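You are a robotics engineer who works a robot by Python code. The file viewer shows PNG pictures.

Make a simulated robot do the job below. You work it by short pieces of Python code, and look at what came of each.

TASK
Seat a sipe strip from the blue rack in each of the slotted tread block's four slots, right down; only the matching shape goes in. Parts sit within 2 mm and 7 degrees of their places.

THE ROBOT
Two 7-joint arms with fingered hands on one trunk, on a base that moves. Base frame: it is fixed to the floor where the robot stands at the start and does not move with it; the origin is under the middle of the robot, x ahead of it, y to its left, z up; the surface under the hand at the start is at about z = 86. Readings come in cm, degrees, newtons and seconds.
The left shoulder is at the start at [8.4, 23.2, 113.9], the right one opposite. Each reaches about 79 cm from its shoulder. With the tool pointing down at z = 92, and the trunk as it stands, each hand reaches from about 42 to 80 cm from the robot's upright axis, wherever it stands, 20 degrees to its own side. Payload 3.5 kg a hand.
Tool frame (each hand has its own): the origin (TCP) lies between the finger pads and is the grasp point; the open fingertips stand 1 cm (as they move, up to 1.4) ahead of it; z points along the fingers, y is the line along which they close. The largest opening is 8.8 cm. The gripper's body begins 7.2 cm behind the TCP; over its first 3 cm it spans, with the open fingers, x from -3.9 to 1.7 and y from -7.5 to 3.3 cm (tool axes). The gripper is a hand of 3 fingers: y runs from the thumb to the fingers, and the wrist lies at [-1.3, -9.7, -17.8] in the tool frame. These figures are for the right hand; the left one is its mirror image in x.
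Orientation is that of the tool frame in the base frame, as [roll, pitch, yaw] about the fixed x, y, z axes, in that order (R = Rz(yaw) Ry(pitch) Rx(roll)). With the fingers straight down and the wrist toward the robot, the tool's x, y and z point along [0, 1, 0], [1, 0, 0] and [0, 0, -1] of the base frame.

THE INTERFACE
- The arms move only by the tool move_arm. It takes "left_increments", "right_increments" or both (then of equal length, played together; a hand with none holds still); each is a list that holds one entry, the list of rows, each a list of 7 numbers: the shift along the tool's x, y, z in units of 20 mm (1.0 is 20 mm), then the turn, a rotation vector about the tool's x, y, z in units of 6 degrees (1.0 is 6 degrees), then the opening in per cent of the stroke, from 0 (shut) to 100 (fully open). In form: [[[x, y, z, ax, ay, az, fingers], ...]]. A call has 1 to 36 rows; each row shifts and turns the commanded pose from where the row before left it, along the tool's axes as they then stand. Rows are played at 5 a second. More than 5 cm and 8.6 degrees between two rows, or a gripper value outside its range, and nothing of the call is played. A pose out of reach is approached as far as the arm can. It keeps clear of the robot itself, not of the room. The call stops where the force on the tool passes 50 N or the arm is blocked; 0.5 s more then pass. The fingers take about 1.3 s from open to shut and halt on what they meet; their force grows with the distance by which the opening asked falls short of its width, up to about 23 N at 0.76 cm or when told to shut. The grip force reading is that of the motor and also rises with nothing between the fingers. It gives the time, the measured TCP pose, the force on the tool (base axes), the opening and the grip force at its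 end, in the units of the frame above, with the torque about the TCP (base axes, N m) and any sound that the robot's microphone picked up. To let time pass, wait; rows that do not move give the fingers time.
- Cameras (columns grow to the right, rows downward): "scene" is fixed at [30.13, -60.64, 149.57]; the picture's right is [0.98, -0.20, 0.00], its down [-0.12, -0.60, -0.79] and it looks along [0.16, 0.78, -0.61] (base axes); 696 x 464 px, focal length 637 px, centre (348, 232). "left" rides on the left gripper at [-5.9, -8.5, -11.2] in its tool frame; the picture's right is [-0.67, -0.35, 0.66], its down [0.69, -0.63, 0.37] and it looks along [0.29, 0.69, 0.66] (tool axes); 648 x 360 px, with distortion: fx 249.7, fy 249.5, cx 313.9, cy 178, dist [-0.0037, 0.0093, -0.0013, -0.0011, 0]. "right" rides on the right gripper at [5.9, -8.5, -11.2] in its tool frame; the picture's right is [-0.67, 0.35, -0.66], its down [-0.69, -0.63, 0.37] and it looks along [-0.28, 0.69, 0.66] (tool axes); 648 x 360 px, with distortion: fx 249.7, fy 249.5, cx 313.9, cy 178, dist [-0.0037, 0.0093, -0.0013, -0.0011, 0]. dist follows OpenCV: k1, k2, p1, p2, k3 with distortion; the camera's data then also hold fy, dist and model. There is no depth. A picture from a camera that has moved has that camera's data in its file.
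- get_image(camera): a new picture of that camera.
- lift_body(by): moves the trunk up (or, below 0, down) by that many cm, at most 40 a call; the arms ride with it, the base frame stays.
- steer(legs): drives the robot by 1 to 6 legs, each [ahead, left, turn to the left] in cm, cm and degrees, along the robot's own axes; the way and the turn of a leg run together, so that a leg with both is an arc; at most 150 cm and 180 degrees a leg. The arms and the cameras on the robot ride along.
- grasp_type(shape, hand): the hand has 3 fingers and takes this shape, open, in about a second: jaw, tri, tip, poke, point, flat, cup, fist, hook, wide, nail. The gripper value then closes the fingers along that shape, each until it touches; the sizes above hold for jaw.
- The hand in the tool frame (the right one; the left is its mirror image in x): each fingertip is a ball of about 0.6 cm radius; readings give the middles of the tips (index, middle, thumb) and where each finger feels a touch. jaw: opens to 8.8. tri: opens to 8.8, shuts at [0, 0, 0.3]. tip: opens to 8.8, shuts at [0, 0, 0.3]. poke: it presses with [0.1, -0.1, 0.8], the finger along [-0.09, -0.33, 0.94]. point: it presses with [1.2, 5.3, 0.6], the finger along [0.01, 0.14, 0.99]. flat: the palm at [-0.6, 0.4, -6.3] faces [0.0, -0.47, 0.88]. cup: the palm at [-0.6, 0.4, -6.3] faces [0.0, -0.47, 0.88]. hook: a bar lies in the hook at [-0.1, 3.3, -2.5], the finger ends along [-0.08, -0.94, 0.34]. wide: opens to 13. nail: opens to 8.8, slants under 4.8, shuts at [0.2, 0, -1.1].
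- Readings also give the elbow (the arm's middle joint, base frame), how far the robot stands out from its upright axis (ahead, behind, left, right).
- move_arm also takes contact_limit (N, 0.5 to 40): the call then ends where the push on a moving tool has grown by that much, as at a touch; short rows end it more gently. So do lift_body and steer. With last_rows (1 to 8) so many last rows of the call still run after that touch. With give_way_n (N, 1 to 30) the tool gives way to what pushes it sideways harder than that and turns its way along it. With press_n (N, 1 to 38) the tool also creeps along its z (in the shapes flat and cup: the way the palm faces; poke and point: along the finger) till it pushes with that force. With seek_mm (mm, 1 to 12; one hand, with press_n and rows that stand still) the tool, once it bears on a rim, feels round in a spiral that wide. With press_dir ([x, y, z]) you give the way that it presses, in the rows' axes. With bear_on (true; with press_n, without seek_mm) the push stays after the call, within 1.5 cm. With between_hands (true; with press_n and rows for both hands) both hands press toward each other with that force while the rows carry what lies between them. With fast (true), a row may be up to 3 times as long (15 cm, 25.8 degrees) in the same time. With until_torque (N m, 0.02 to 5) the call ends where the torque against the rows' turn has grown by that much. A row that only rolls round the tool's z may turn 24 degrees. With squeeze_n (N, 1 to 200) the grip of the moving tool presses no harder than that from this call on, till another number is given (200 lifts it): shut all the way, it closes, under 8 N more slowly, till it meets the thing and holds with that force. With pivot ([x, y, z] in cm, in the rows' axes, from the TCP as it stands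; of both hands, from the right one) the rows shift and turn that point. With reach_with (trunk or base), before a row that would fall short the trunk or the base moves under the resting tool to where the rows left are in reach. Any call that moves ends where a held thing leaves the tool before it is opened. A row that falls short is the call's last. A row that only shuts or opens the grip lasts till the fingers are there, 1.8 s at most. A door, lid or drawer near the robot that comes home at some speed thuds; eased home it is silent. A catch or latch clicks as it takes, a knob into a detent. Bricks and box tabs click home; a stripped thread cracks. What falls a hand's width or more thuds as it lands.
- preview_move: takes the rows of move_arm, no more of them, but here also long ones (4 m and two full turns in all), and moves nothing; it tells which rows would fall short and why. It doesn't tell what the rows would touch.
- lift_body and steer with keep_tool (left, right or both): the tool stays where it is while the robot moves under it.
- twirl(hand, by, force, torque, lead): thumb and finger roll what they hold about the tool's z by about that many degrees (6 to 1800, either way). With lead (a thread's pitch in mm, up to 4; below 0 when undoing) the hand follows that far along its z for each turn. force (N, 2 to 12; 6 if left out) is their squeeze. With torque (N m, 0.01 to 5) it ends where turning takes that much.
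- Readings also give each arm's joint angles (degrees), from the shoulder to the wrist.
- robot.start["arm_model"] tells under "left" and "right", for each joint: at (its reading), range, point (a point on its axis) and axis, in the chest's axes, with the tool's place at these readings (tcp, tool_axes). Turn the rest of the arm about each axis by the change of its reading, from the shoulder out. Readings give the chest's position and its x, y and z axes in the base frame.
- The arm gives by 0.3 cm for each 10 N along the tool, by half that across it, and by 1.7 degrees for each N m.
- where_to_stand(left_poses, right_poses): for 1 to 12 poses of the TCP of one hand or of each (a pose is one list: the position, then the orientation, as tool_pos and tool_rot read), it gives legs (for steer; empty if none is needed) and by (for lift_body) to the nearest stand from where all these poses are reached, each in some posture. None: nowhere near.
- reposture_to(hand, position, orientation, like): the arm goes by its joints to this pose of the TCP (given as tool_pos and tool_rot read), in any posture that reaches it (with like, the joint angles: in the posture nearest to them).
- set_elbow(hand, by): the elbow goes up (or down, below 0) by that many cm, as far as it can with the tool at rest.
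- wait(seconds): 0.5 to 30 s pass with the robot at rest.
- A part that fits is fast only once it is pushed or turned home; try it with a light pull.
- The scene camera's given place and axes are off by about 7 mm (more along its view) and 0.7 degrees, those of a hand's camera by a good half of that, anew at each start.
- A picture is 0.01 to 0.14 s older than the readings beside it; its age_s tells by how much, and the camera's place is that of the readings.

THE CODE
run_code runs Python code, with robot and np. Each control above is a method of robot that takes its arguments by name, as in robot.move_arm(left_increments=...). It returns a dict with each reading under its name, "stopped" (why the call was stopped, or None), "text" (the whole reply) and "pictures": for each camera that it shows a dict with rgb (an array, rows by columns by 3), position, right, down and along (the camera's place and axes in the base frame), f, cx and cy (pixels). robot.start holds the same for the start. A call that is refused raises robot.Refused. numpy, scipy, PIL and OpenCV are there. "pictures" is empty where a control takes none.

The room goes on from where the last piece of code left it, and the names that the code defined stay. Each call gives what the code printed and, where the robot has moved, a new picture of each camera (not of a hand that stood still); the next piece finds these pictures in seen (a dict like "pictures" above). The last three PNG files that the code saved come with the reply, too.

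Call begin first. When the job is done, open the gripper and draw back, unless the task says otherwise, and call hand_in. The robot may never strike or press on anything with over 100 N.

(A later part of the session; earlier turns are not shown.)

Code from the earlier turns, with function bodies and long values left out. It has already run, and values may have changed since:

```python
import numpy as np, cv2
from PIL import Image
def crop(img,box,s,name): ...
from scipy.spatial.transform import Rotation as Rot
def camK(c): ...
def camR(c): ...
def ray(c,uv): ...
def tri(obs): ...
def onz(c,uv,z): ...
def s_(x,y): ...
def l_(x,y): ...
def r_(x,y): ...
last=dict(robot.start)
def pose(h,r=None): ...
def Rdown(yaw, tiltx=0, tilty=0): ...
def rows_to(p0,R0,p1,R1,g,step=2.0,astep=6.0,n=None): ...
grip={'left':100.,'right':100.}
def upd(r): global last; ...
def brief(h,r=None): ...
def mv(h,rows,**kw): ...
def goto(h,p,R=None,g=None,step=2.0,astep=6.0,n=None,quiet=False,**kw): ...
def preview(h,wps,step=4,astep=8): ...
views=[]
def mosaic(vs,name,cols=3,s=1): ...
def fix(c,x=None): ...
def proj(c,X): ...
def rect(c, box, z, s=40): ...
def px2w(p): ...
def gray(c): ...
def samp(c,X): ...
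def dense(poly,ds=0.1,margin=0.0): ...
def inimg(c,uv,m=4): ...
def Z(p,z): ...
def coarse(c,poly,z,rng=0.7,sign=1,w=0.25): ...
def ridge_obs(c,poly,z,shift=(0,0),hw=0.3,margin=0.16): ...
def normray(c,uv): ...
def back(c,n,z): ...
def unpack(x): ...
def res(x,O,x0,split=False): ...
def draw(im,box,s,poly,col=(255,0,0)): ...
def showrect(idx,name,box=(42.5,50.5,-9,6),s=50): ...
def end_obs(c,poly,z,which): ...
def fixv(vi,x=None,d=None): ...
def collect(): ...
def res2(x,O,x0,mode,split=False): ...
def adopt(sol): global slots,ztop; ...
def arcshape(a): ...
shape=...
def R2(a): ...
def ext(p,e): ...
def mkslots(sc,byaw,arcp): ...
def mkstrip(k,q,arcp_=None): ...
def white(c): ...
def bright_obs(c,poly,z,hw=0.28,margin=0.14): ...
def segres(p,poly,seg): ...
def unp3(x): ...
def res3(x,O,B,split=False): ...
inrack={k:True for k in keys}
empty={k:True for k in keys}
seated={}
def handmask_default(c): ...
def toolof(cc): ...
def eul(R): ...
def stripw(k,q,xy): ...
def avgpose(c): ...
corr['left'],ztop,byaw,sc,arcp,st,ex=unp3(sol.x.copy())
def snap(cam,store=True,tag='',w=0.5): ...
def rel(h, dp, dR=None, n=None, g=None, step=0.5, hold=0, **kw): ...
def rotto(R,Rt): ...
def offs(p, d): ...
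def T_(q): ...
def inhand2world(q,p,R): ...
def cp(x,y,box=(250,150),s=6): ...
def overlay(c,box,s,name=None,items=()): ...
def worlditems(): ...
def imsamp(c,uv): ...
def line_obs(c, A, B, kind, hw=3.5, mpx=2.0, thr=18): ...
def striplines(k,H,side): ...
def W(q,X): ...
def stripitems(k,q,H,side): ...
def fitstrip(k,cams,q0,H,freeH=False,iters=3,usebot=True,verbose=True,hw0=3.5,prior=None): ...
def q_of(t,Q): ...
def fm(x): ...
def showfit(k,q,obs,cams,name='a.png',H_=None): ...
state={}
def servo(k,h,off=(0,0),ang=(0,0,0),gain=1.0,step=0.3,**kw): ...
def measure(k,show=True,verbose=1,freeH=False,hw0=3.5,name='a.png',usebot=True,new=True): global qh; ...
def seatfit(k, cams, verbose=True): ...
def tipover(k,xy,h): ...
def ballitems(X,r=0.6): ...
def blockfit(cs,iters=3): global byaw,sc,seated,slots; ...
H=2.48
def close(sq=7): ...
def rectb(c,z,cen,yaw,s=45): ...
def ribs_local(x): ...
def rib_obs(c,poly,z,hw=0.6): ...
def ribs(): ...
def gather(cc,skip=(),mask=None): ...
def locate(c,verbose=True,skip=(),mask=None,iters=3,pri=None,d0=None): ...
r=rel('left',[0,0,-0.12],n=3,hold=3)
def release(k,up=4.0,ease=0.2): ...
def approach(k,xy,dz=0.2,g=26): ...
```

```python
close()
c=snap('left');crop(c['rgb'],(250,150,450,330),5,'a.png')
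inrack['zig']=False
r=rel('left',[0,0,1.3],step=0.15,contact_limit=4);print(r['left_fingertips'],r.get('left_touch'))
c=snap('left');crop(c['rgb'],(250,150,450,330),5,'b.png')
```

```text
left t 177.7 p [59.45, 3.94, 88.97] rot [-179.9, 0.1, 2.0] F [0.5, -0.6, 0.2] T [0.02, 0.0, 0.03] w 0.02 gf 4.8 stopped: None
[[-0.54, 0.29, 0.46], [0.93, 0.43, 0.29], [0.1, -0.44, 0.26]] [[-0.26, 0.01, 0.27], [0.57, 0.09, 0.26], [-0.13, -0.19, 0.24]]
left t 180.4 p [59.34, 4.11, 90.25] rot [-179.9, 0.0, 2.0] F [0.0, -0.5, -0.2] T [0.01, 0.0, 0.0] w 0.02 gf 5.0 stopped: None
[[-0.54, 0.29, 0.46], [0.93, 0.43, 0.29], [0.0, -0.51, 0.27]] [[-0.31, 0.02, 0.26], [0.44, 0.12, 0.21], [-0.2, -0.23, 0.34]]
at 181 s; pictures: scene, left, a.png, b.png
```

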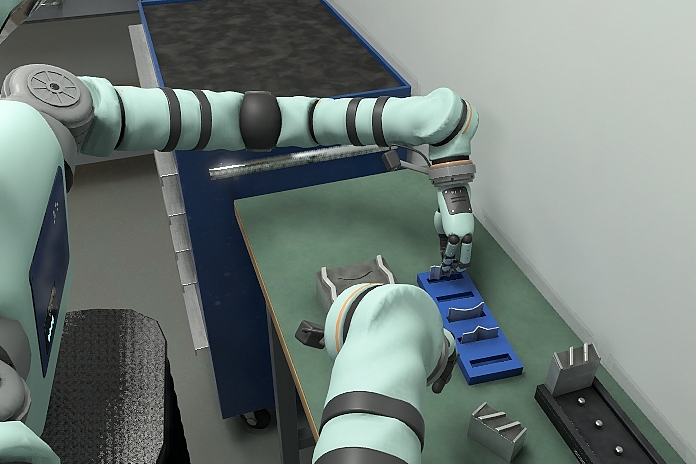

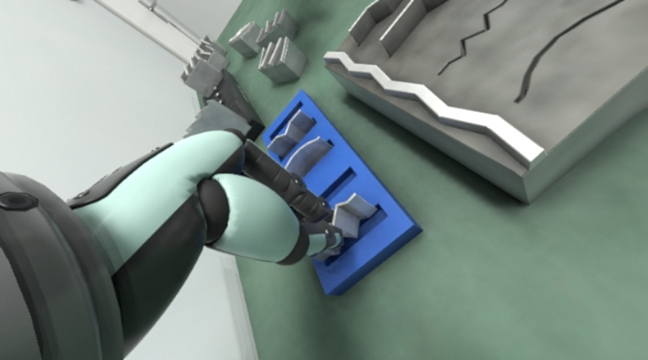

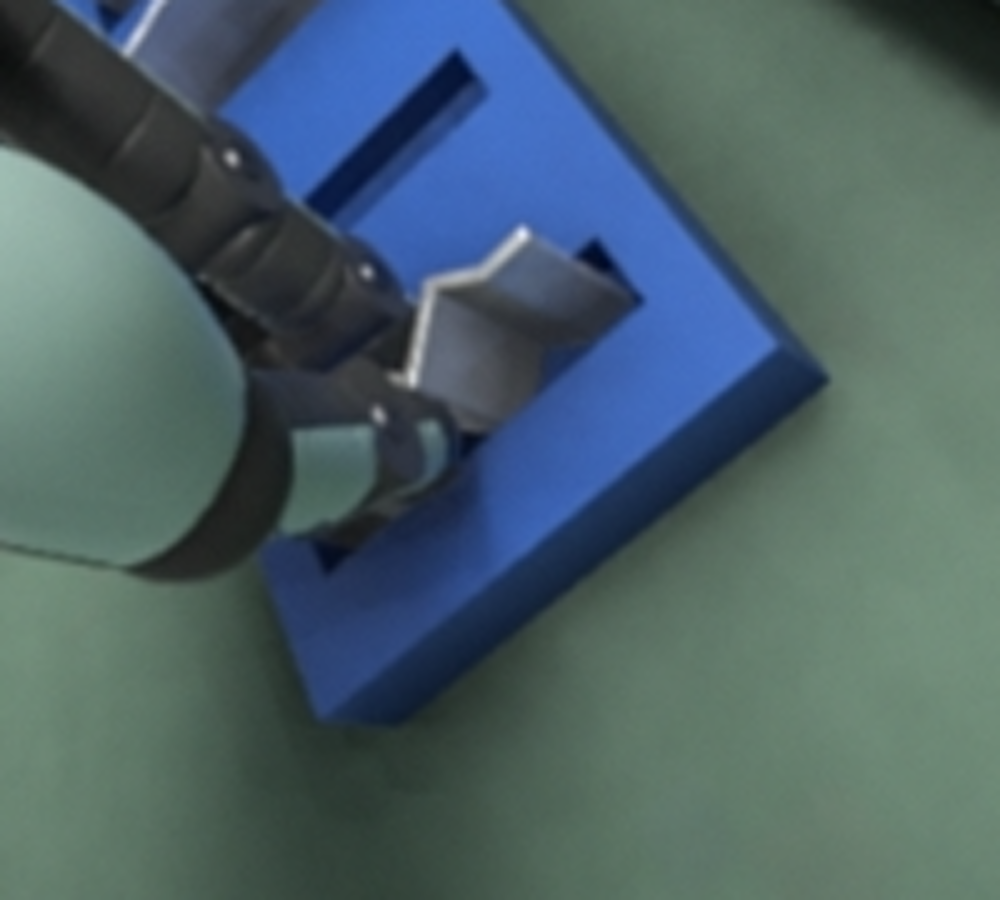

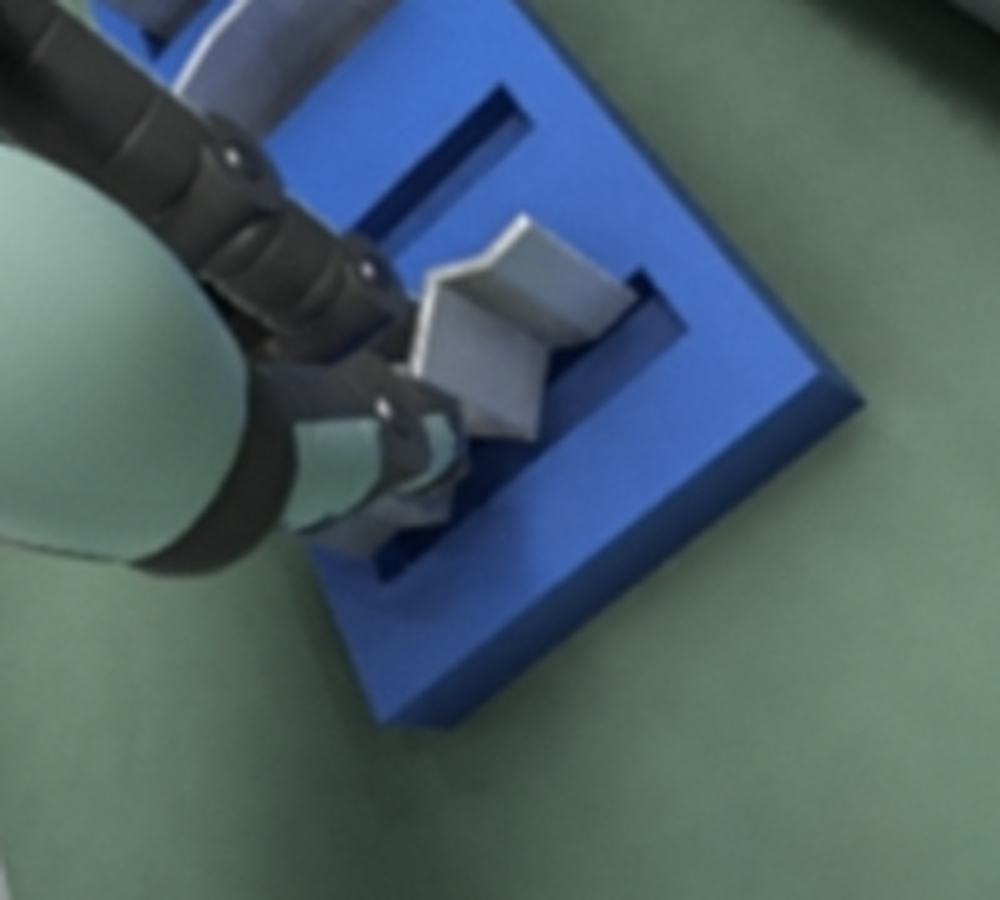

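```python
r=rel('left',[0,0,5.3],step=0.5,contact_limit=4)
goto('right',[46,-13.3,96],Rdown(40),step=1.2,contact_limit=4)
pt=np.r_[sc['zig']+R2(byaw)@[0.25,0.0],95.5]
goto('left',pt,Rdown(-90+byaw-2),step=1.0)
goto('left',pt-[0,0,1.8],Rdown(-90+byaw-2),step=0.5,contact_limit=3)
print(last['left_fingertips'],last.get('left_touch'))
qh=np.array([-0.25,-0.05,0.25,3,1,2.])
measure('zig',verbose=2,hw0=5,name='b.png')
```

```text
left t 183.4 p [59.43, 3.94, 95.52] rot [-179.9, 0.1, 2.1] F [-0.6, 0.3, 0.7] T [0.0, 0.03, 0.0] w 0.02 gf 4.9 stopped: None
right t 187.7 p [45.96, -13.42, 96.0] rot [-179.9, 0.5, 130.2] F [-0.4, 0.4, 0.2] T [0.0, 0.01, 0.0] w 2.77 gf 0.0 stopped: None
left t 191.1 p [46.68, 0.75, 95.49] rot [-179.9, -0.1, 5.1] F [-0.4, 0.3, 0.2] T [0.0, 0.01, 0.0] w 0.02 gf 5.6 stopped: None
left t 192.5 p [46.84, 0.32, 93.69] rot [-180.0, -0.1, 5.0] F [-0.2, 0.7, 0.0] T [0.05, 0.01, 0.0] w 0.02 gf 4.2 stopped: None
[[-0.51, 0.45, 0.31], [0.97, 0.46, 0.21], [-0.06, -0.45, 0.15]] [[-0.32, 0.05, 0.35], [0.48, 0.06, 0.2], [0.01, -0.09, 0.19]]
locate left [ 0.103  0.059 -0.018  0.107 -0.214 -0.165] [('slot arc', 42, 0.1), ('rack arc', 31, 0.06), ('slot zig', 40, 0.23), ('seat off', 24, 0.03), ('seat mid', 31, 0.04), ('rib0', 56, 0.03), ('rib1', 21, 0.05)]
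locate right [0.126 0.005 0.064 0.031 0.001 0.127] [('slot arc', 31, 0.07), ('rack arc', 38, 0.05), ('slot zig', 31, 0.15), ('seat off', 47, 0.07), ('seat mid', 47, 0.05), ('rib0', 52, 0.04), ('rib1', 35, 0.08)]
strip [46.509  0.258 94.03   3.83  -1.453 12.575  2.48 ] sd [0.008 0.006 0.008 0.185 0.205 0.184 0.6  ]
[('l', 'top0', 9, -0.03), ('l', 'top1', 7, 0.22), ('l', 'top2', 15, -0.12), ('l', 'top3', 4, 0.36), ('l', 'end', 5, 0.49), ('l', 'bot0', 8, 0.13), ('l', 'bot1', 6, -0.2), ('l', 'bot2', 14, 0.09), ('l', 'bot3', 10, 0.03), ('l', 'bot4', 7, -0.02), ('l', 'bot5', 6, -0.21), ('l', 'bot6', 6, -0.12), ('r', 'top0', 6, -0.07), ('r', 'top1', 8, -0.0), ('r', 'top2', 7, 0.16), ('r', 'top3', 2, -0.22), ('r', 'end', 21, 0.0), ('r', 'bot0', 5, -0.11), ('r', 'bot1', 7, 0.14), ('r', 'bot2', 4, 0.5), ('r', 'bot3', 12, -0.02), ('r', 'bot4', 4, 0.97), ('r', 'bot5', 3, 0.31), ('r', 'bot6', 3, -1.22)]
bottom mid [ 0.057 -0.083  1.833] near [ 0.069 -0.315  1.752] far [0.045 0.149 1.914] ang [ 3.73 -1.69  5.39] | inhand [-0.34 -0.12  0.42  3.95 -1.53  7.39] tool [46.835  0.409 93.611] [179.82  -0.11   5.18] meanF [-0.09, 0.08, -0.22]
at 193 s; pictures: scene, right, left, b.png
```

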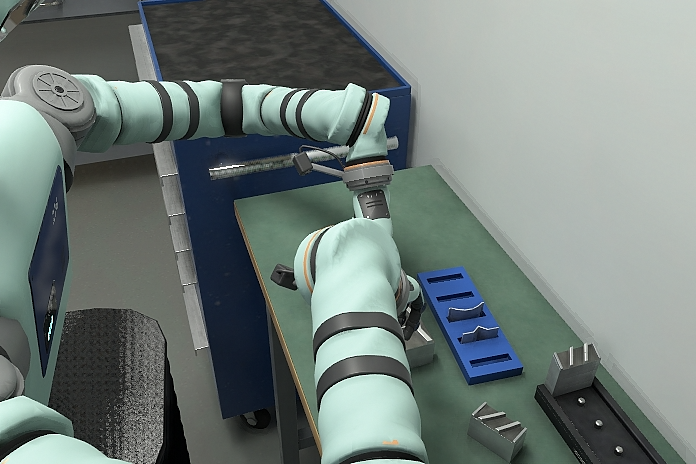

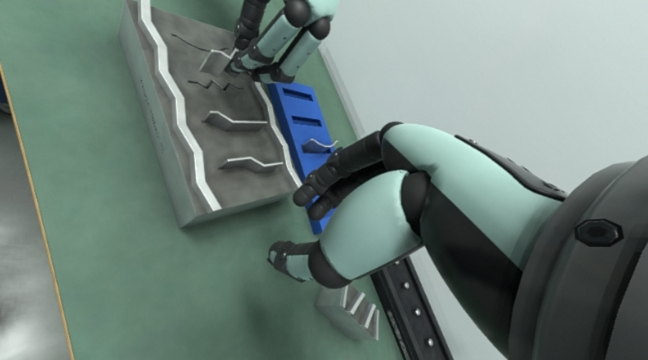

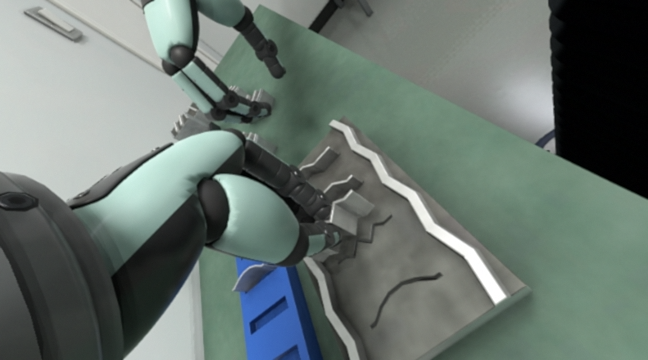

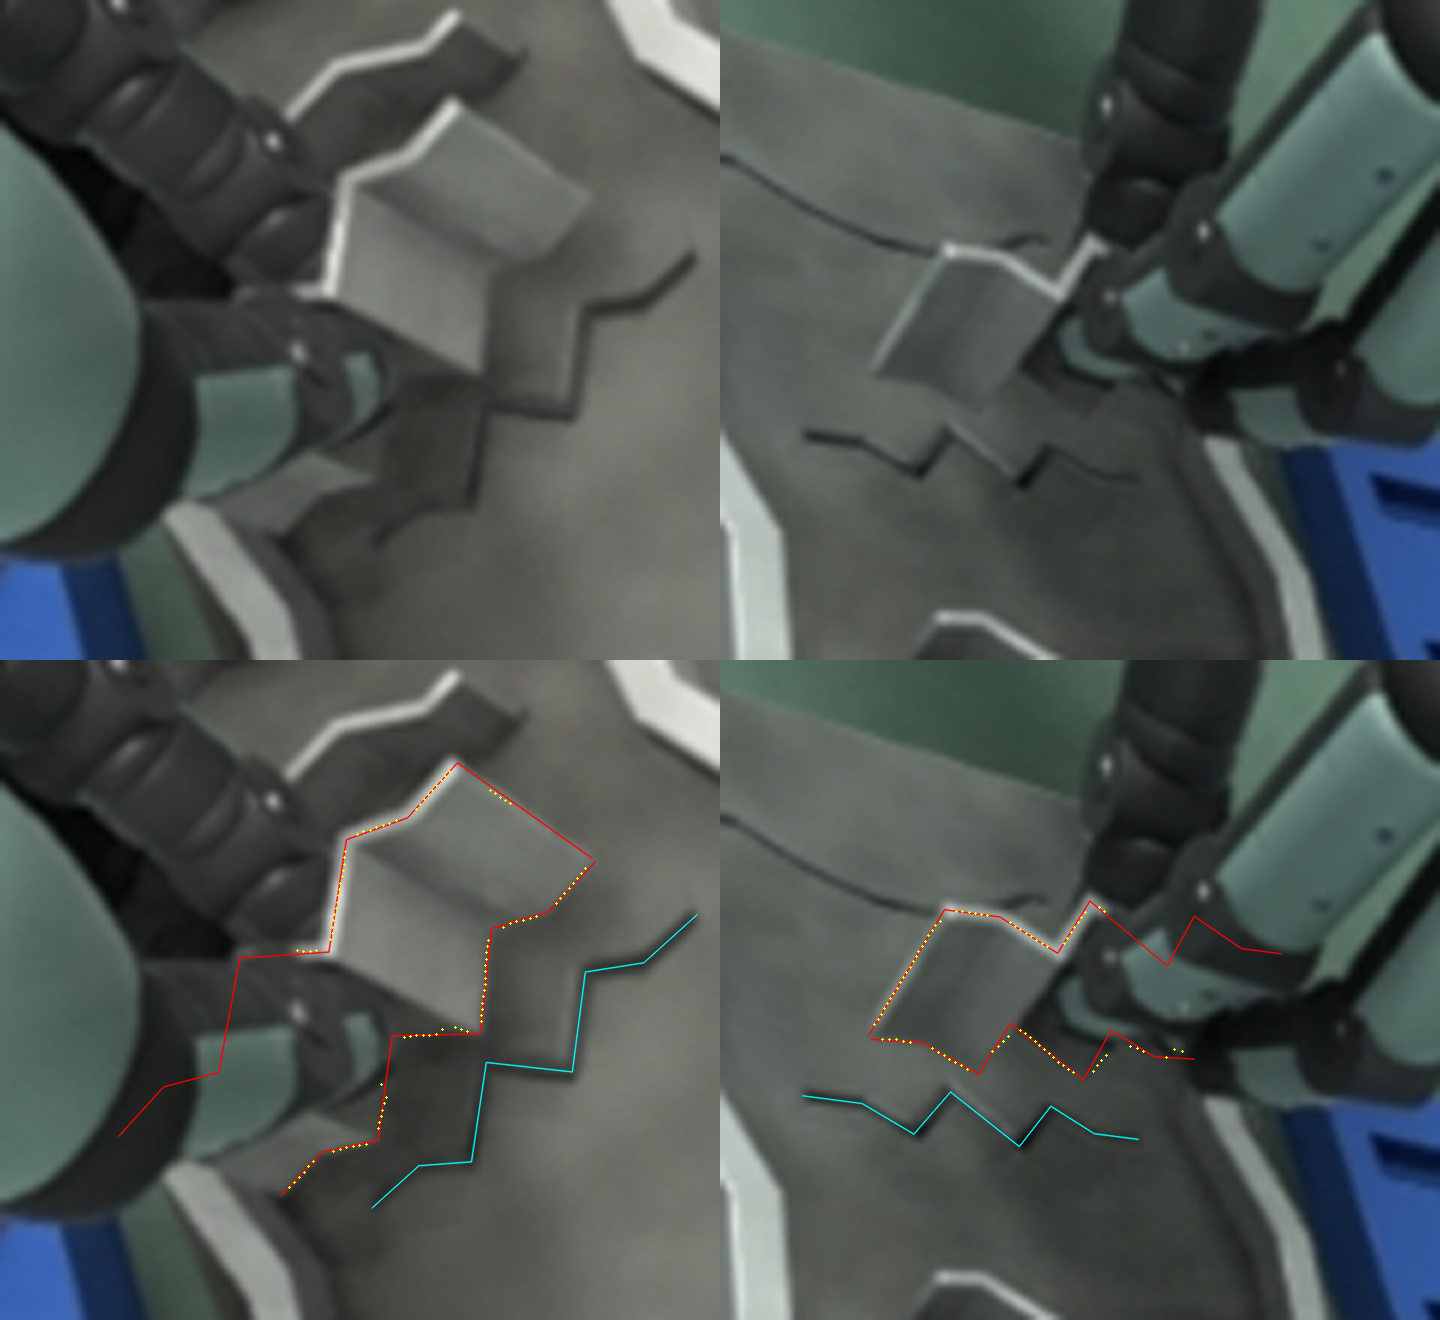

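```python
servo('zig',0.9,ang=(0,-0.8,0),contact_limit=2.5)
measure('zig',verbose=2,name='a.png',hw0=4.5)
upd(robot.wait(seconds=2))
measure('zig',verbose=1,show=False)
```

```text
servo [-0.049  0.183 -0.937] [-3.77  0.42 -5.41]
left t 194.3 p [46.69, 0.52, 92.82] rot [176.4, 0.5, -0.5] F [0.0, 0.1, -0.2] T [-0.03, 0.02, -0.04] w 0.02 gf 4.7 stopped: None
locate left [ 0.025 -0.017  0.016  0.053 -0.236 -0.1  ] [('slot arc', 42, 0.04), ('rack arc', 33, 0.07), ('slot zig', 24, 0.32), ('seat off', 19, 0.02), ('seat mid', 23, 0.03), ('rack vee', 12, 0.08), ('rib0', 56, 0.03), ('rib1', 21, 0.04)]
locate right [ 0.123  0.017  0.062  0.059 -0.011  0.14 ] [('slot arc', 32, 0.05), ('rack arc', 40, 0.05), ('slot zig', 26, 0.24), ('seat off', 47, 0.07), ('seat mid', 47, 0.05), ('rib0', 52, 0.05), ('rib1', 35, 0.08)]
strip [46.424  0.477 93.135  0.358 -0.869  6.762  2.48 ] sd [0.006 0.007 0.007 0.263 0.2   0.204 0.6  ]
[('l', 'top0', 9, 0.02), ('l', 'top1', 7, 0.17), ('l', 'top2', 15, -0.18), ('l', 'top3', 4, 0.27), ('l', 'end', 18, 0.42), ('l', 'bot0', 6, 0.4), ('l', 'bot2', 14, 0.27), ('l', 'bot3', 10, 0.05), ('l', 'bot4', 6, 0.39), ('l', 'bot5', 6, -0.25), ('l', 'bot6', 6, -0.07), ('r', 'top0', 6, -0.28), ('r', 'top1', 8, 0.01), ('r', 'top2', 6, 0.02), ('r', 'end', 21, 0.0), ('r', 'bot0', 5, -0.11), ('r', 'bot1', 6, 0.21), ('r', 'bot2', 3, -1.34), ('r', 'bot3', 12, 0.07), ('r', 'bot4', 2, -0.78), ('r', 'bot5', 5, 0.11), ('r', 'bot6', 2, 0.57)]
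bottom mid [-0.026 -0.006  0.933] near [-0.026  0.012  0.894] far [-0.027 -0.025  0.971] ang [ 0.3  -0.89 -0.43] | inhand [-0.33 -0.14  0.41  4.09 -1.55  7.1 ] tool [46.754  0.584 92.711] [176.24   0.45  -0.39] meanF [0.17, -0.26, -0.21]
bottom mid [-0.026 -0.003  0.936] near [-0.025  0.018  0.895] far [-0.026 -0.023  0.977] ang [ 0.37 -0.93 -0.47] | inhand [-0.33 -0.14  0.41  4.16 -1.58  7.05] tool [46.752  0.588 92.715] [176.24   0.44  -0.37] meanF [-0.1, -0.08, 0.0]
at 197 s; pictures: scene, left, a.png
```

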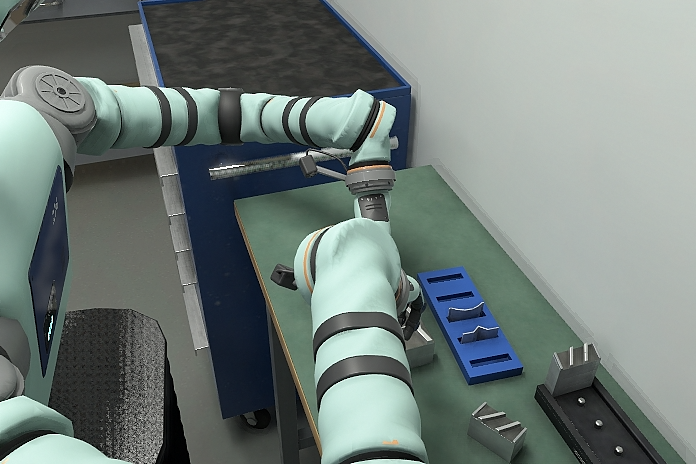

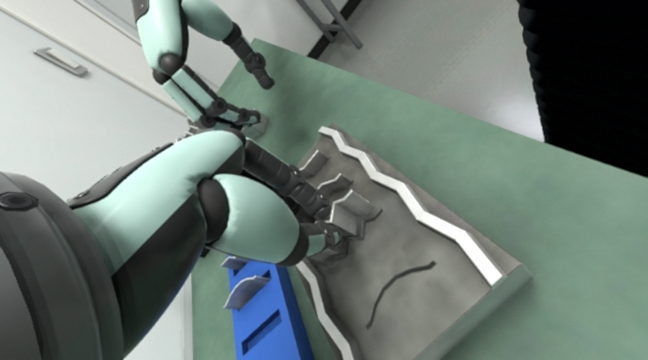

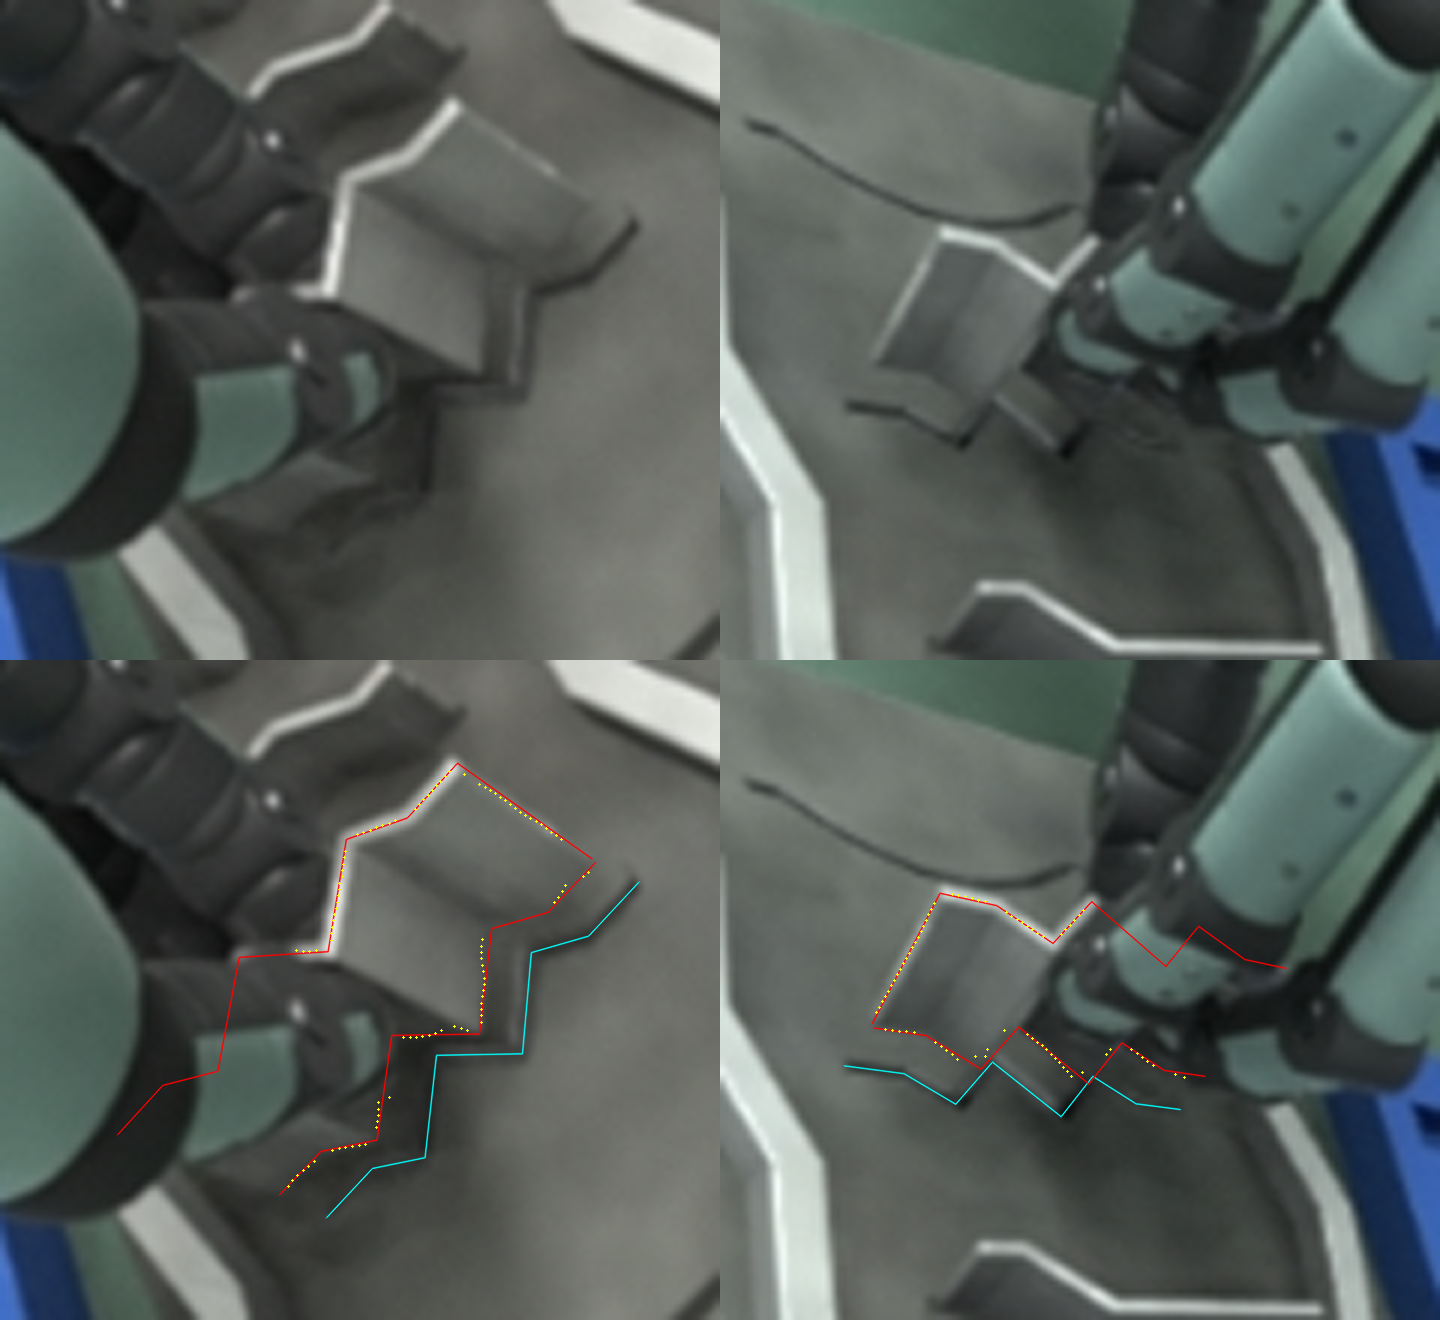

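```python
def track(k,qfix,show=False):
    global qh
    qh=qfix.copy();print('free ',end='');measure(k,usebot=False,show=show)
    p,R=state['p'],state['R'];q=q_of(*inhand2world(qfix,p,R));state['qfree']=state['q'];state['q']=np.r_[q,H]
    Rb=Rot.from_euler('z',byaw,degrees=True).as_matrix();t,Q=T_(q)
    b=(W(q,[[0,0,-H],[*shape[k][0],-H],[*shape[k][-1],-H]])-np.r_[sc[k],ztop])@Rb-np.array([[0,0,0],[*shape[k][0],0],[*shape[k][-1],0]])
    state['b']=b
    print('fixed bottom mid',b[0].round(3),'near',b[1].round(3),'far',b[2].round(3),'ang',np.degrees(Rot.from_matrix(Rb.T@Q).as_rotvec()).round(2))
qfix=np.array([-0.335,-0.133,0.413,4.05,-1.55,7.2])
state['q']=np.r_[q_of(*inhand2world(qfix,state['p'],state['R'])),H]
servo('zig',0.2,ang=(0,-0.8,0),step=0.15,contact_limit=2.5)
track('zig',qfix,show=True)
```

```text
servo [ 0.031  0.015 -0.736] [-0.28  0.06  0.32]
left t 198.7 p [46.84, 0.58, 92.06] rot [175.9, 0.6, 0.0] F [-0.4, 0.5, 0.3] T [0.03, 0.0, -0.01] w 0.02 gf 4.3 stopped: None
free bottom mid [-0.023 -0.104  0.224] near [-0.023 -0.094  0.211] far [-0.023 -0.114  0.237] ang [-1.52 -0.29 -0.24] | inhand [-0.34 -0.15  0.4   2.76 -1.35  6.78] tool [46.787  0.58  92.008] [175.69   0.71   0.11] meanF [0.31, 0.03, -0.1]
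fixed bottom mid [-0.008 -0.033  0.231] near [-0.008 -0.041  0.207] far [-0.008 -0.025  0.255] ang [-0.24 -0.55  0.18]
at 199 s; pictures: scene, left, a.png
```

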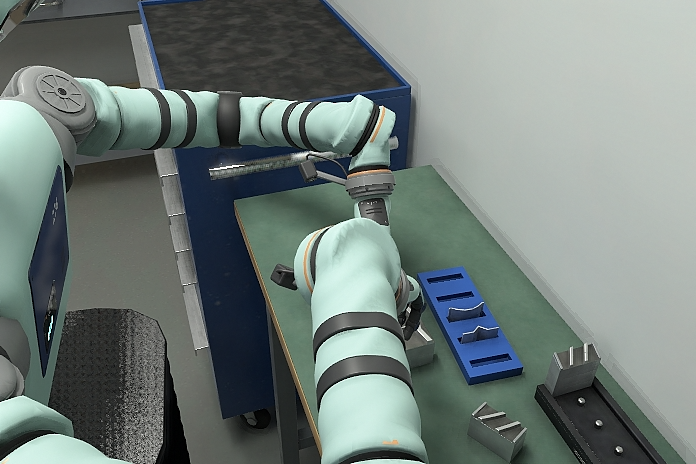

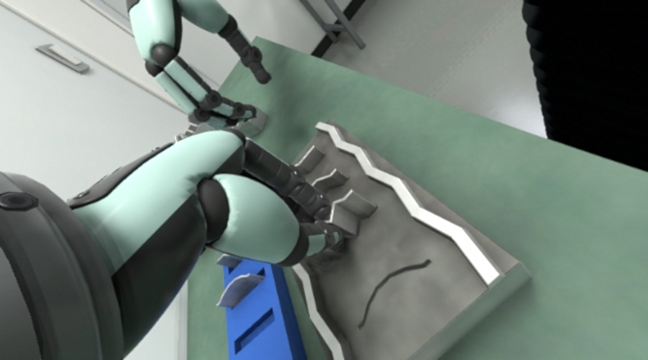

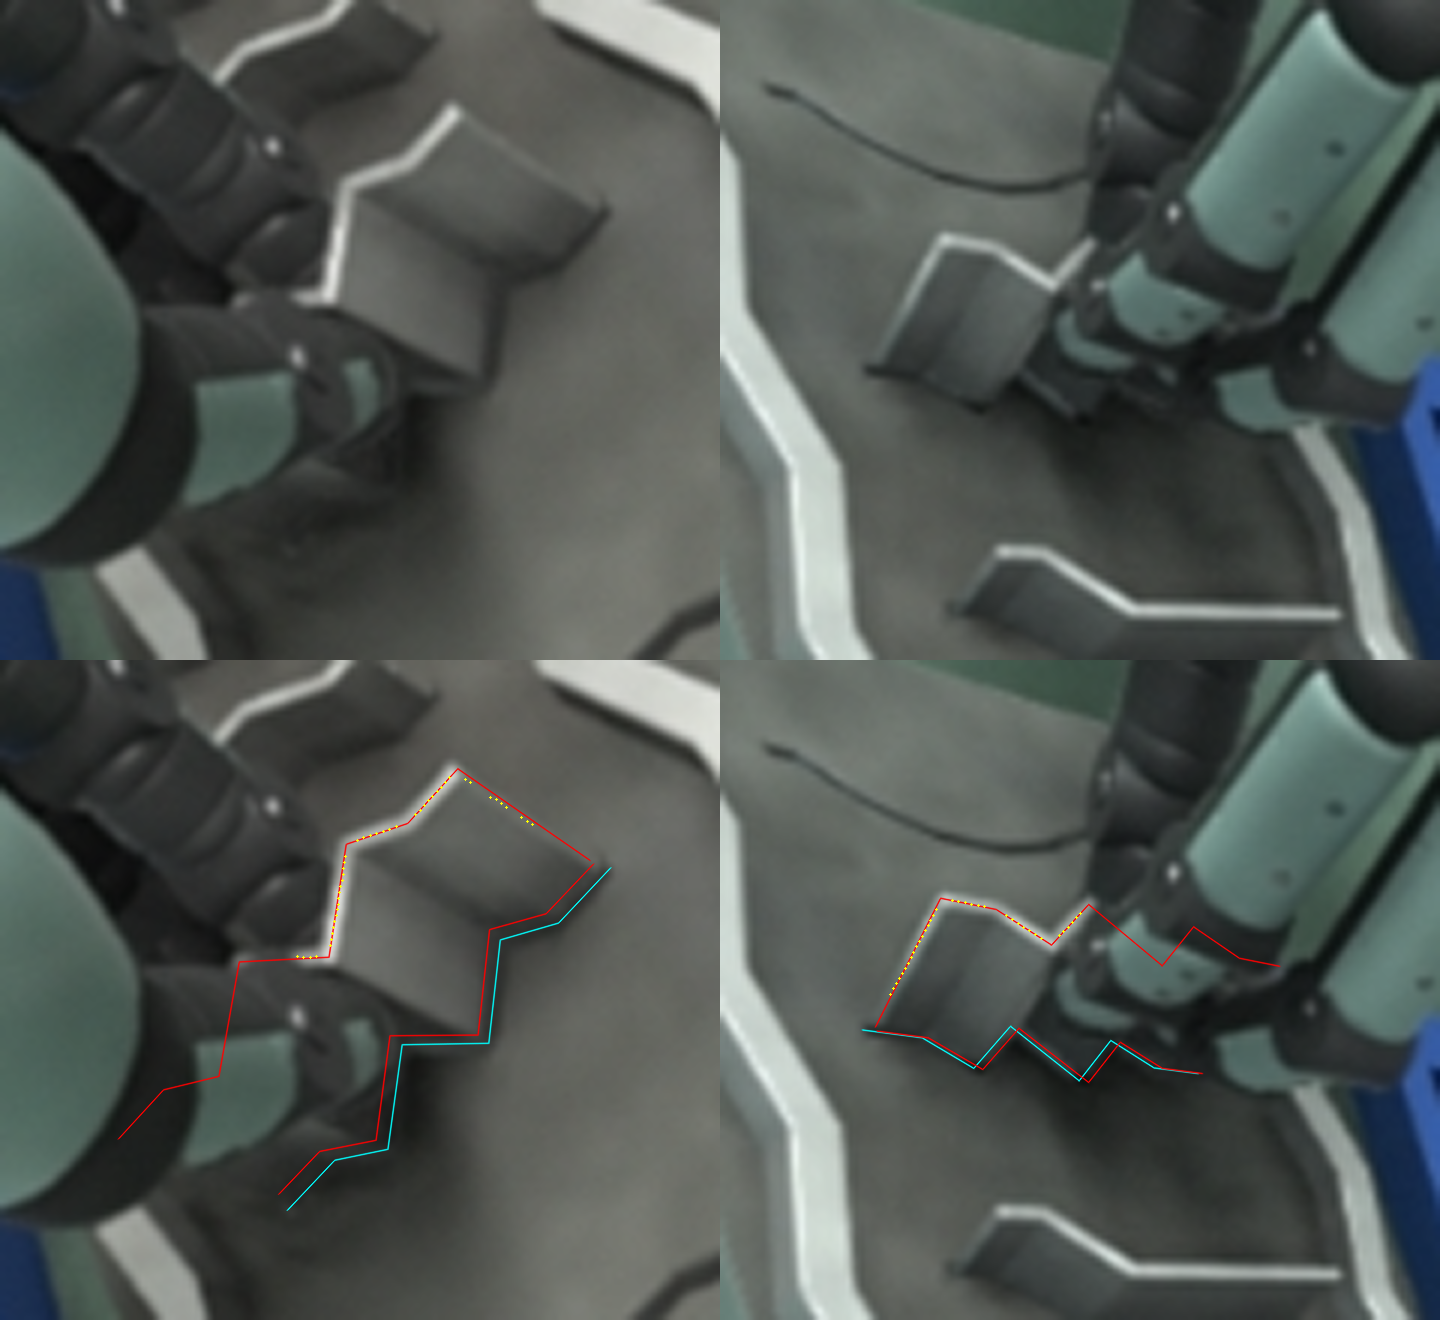

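```python
servo('zig',0.1,off=(0,0.008),ang=(-0.1,-0.6,0.05),step=0.05,contact_limit=2.5)
track('zig',qfix)
if np.abs(state['b'][0][:2]).max()<0.025:
    r=servo('zig',-0.25,off=(0,0.005),ang=(-0.1,-0.6,0.05),step=0.05,contact_limit=2.5)
    track('zig',qfix,show=True)
```

```text
servo [ 0.002  0.036 -0.131] [ 0.15 -0.03 -0.13]
left t 200.0 p [46.69, 0.64, 92.01] rot [175.9, 0.6, 0.0] F [0.6, -0.6, -0.2] T [-0.01, -0.02, 0.01] w 0.02 gf 5.4 stopped: None
free bottom mid [-0.01  -0.174  0.044] near [-0.01  -0.151  0.041] far [-0.01  -0.196  0.046] ang [-2.31 -0.05 -0.52] | inhand [-0.34 -0.16  0.4   1.94 -1.13  6.49] tool [46.817  0.555 91.832] [175.71   0.69   0.13] meanF [0.13, 0.14, 0.1]
fixed bottom mid [ 0.02  -0.061  0.055] near [ 0.02  -0.069  0.03 ] far [ 0.02  -0.052  0.08 ] ang [-0.22 -0.58  0.19]
at 201 s; pictures: scene
```

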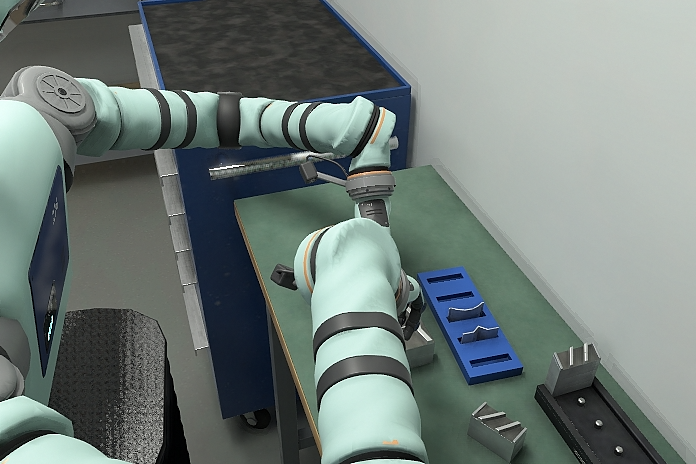

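```python
Ls=[v for v in views if v['cam']=='left']
def dif(a,b,box=(300,180,400,270),s=7):
    x0,y0,x1,y1=box
    return cv2.resize(np.dstack([gray(a),gray(b),gray(b)]).astype(np.uint8)[y0:y1,x0:x1],None,fx=s,fy=s,interpolation=cv2.INTER_CUBIC)
Image.fromarray(np.hstack([dif(Ls[-3],Ls[-1]),dif(Ls[-5],Ls[-3])])).save('b.png')
servo('zig',0.1,off=(0,0.005),ang=(-0.2,-0.6,0.1),step=0.05,contact_limit=2.5)
track('zig',qfix,show=True)
```

```text
servo [-0.028  0.061  0.045] [ 0.03 -0.02 -0.09]
left t 201.3 p [46.71, 0.74, 92.0] rot [175.9, 0.6, 0.0] F [-0.4, 0.1, 1.0] T [0.02, 0.03, 0.01] w 0.02 gf 5.0 stopped: None
free bottom mid [-0.037  0.065  0.149] near [-0.037  0.072  0.136] far [-0.037  0.058  0.163] ang [-0.84 -0.31 -0.16] | inhand [-0.33 -0.14  0.41  3.44 -1.31  6.86] tool [46.753  0.711 91.932] [175.7    0.69   0.12] meanF [0.02, 0.21, -0.1]
fixed bottom mid [-0.025  0.101  0.155] near [-0.024  0.093  0.13 ] far [-0.025  0.109  0.18 ] ang [-0.23 -0.58  0.18]
at 202 s; pictures: scene, b.png, a.png
```

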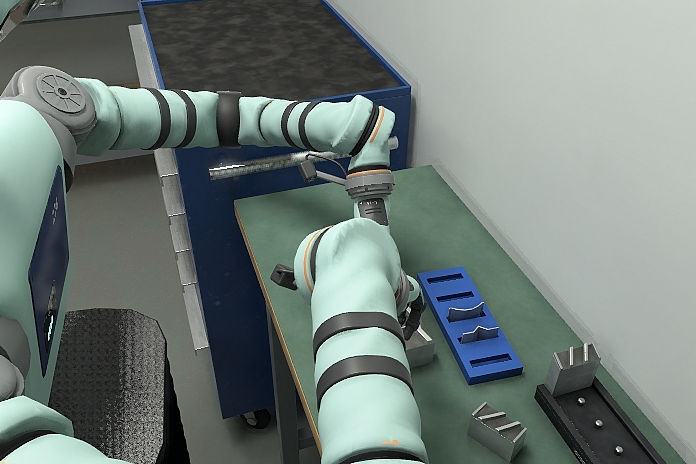

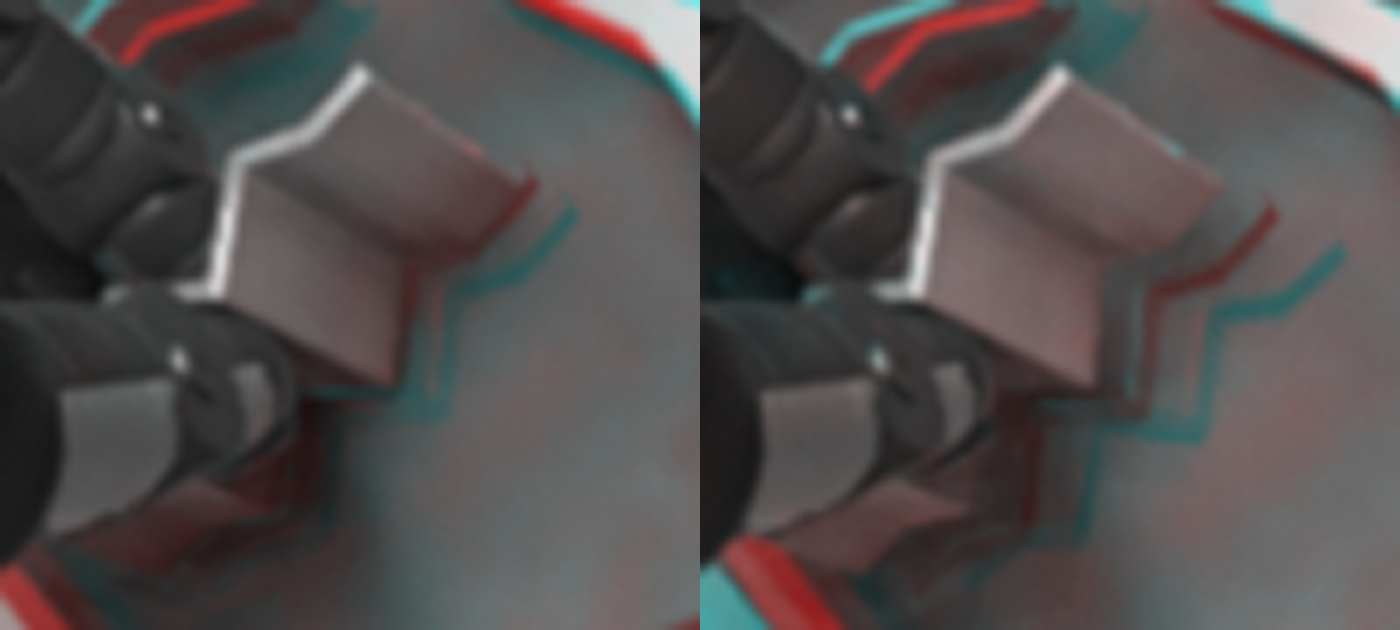

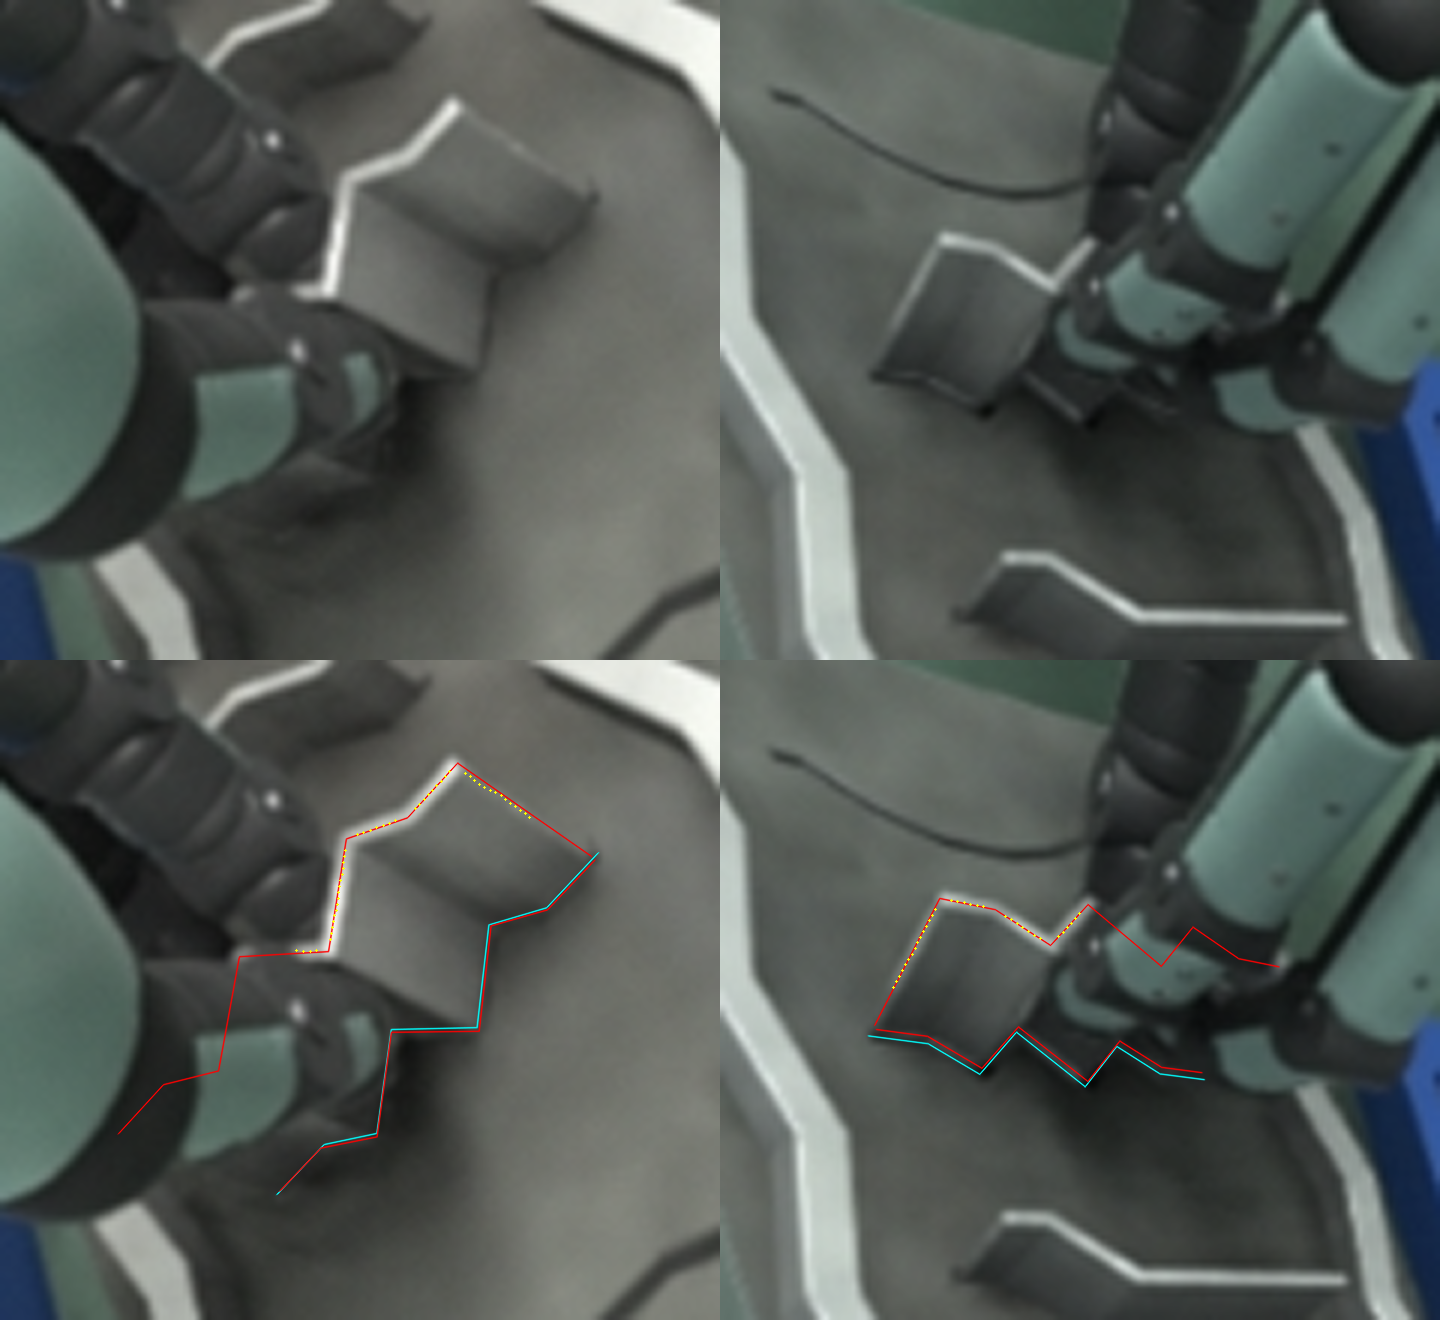

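```python
def lineup(k,qfix,h=0.08,tol=0.025,n=5,gain=0.6):
    Rb=Rot.from_euler('z',byaw,degrees=True).as_matrix()
    for i in range(n):
        b=state['b'][0]
        if np.abs(b[:2]).max()<tol and b[2]<h+0.07:return True
        e=Rb@np.array([-b[0]*gain,-b[1]*gain,(h-b[2])*0.8]);print('corr',e.round(3))
        r=rel('left',e,n=2,contact_limit=2.5)
        track(k,qfix)
    b=state['b'][0];return np.abs(b[:2]).max()<tol
ok=lineup('zig',qfix,h=0.1)
print(ok)
if ok:
    b=state['b'][0]
    r=rel('left',[-b[0]*.5,-b[1]*.5,-0.25-b[2]],step=0.04,contact_limit=2.0)
    track('zig',qfix,show=True)
```

```text
corr [ 0.022 -0.058 -0.044]
left t 202.4 p [46.71, 0.76, 91.86] rot [175.9, 0.6, 0.0] F [0.6, 0.0, -0.7] T [-0.01, -0.01, 0.0] w 0.02 gf 4.3 stopped: None
free bottom mid [-0.055 -0.021  0.09 ] near [-0.055 -0.01   0.077] far [-0.055 -0.033  0.102] ang [-1.04 -0.29 -0.26] | inhand [-0.34 -0.15  0.4   3.22 -1.31  6.77] tool [46.746  0.636 91.874] [175.71   0.71   0.11] meanF [-0.12, 0.03, -0.13]
fixed bottom mid [-0.041  0.028  0.097] near [-0.041  0.02   0.072] far [-0.041  0.036  0.121] ang [-0.22 -0.56  0.18]
corr [ 0.026 -0.014  0.003]
left t 203.5 p [46.7, 0.76, 91.86] rot [175.9, 0.6, 0.0] F [-0.1, 0.2, 0.0] T [0.03, 0.0, 0.0] w 0.02 gf 4.5 stopped: None
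free bottom mid [-0.053 -0.042  0.091] near [-0.053 -0.031  0.076] far [-0.053 -0.052  0.106] ang [-1.53 -0.34 -0.25] | inhand [-0.34 -0.15  0.4   2.73 -1.39  6.77] tool [46.745  0.638 91.875] [175.71   0.7    0.12] meanF [0.06, 0.15, -0.25]
fixed bottom mid [-0.041  0.031  0.098] near [-0.041  0.023  0.073] far [-0.041  0.039  0.123] ang [-0.22 -0.57  0.18]
corr [ 0.027 -0.015  0.002]
left t 204.6 p [46.7, 0.76, 91.86] rot [175.9, 0.6, 0.0] F [-0.4, -0.1, -0.5] T [-0.02, 0.0, -0.01] w 0.02 gf 4.9 stopped: None
free bottom mid [-0.049 -0.029  0.094] near [-0.049 -0.023  0.076] far [-0.049 -0.036  0.111] ang [-1.3  -0.4  -0.15] | inhand [-0.33 -0.14  0.41  2.96 -1.45  6.87] tool [46.746  0.637 91.875] [175.71   0.71   0.11] meanF [0.29, 0.05, -0.05]
fixed bottom mid [-0.041  0.029  0.098] near [-0.041  0.022  0.074] far [-0.041  0.037  0.122] ang [-0.22 -0.56  0.18]
corr [ 0.027 -0.014  0.001]
left t 206.0 p [46.75, 0.58, 91.92] rot [175.9, 0.6, 0.0] F [0.0, -0.2, 0.1] T [-0.01, 0.0, 0.0] w 0.02 gf 5.0 stopped: None
free bottom mid [ 0.02  -0.076  0.089] near [ 0.02  -0.064  0.075] far [ 0.019 -0.088  0.103] ang [-1.36 -0.31 -0.28] | inhand [-0.34 -0.15  0.4   2.9  -1.35  6.74] tool [46.825  0.607 91.873] [175.72   0.7    0.12] meanF [0.45, -0.29, -0.63]
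fixed bottom mid [ 0.034 -0.01   0.096] near [ 0.034 -0.018  0.072] far [ 0.034 -0.002  0.121] ang [-0.22 -0.57  0.18]
corr [-0.021  0.004  0.003]
left t 207.1 p [46.74, 0.59, 91.92] rot [175.9, 0.6, 0.0] F [0.0, 0.2, 0.3] T [0.06, 0.01, 0.0] w 0.02 gf 4.4 stopped: None
free bottom mid [ 0.013 -0.08   0.09 ] near [ 0.014 -0.066  0.077] far [ 0.013 -0.094  0.103] ang [-1.44 -0.29 -0.33] | inhand [-0.34 -0.15  0.4   2.82 -1.34  6.69] tool [46.822  0.607 91.875] [175.72   0.71   0.12] meanF [0.24, -0.34, -0.3]
fixed bottom mid [ 0.031 -0.009  0.098] near [ 0.031 -0.017  0.073] far [ 0.03  -0.002  0.122] ang [-0.22 -0.56  0.18]
False
at 208 s; pictures: scene
```

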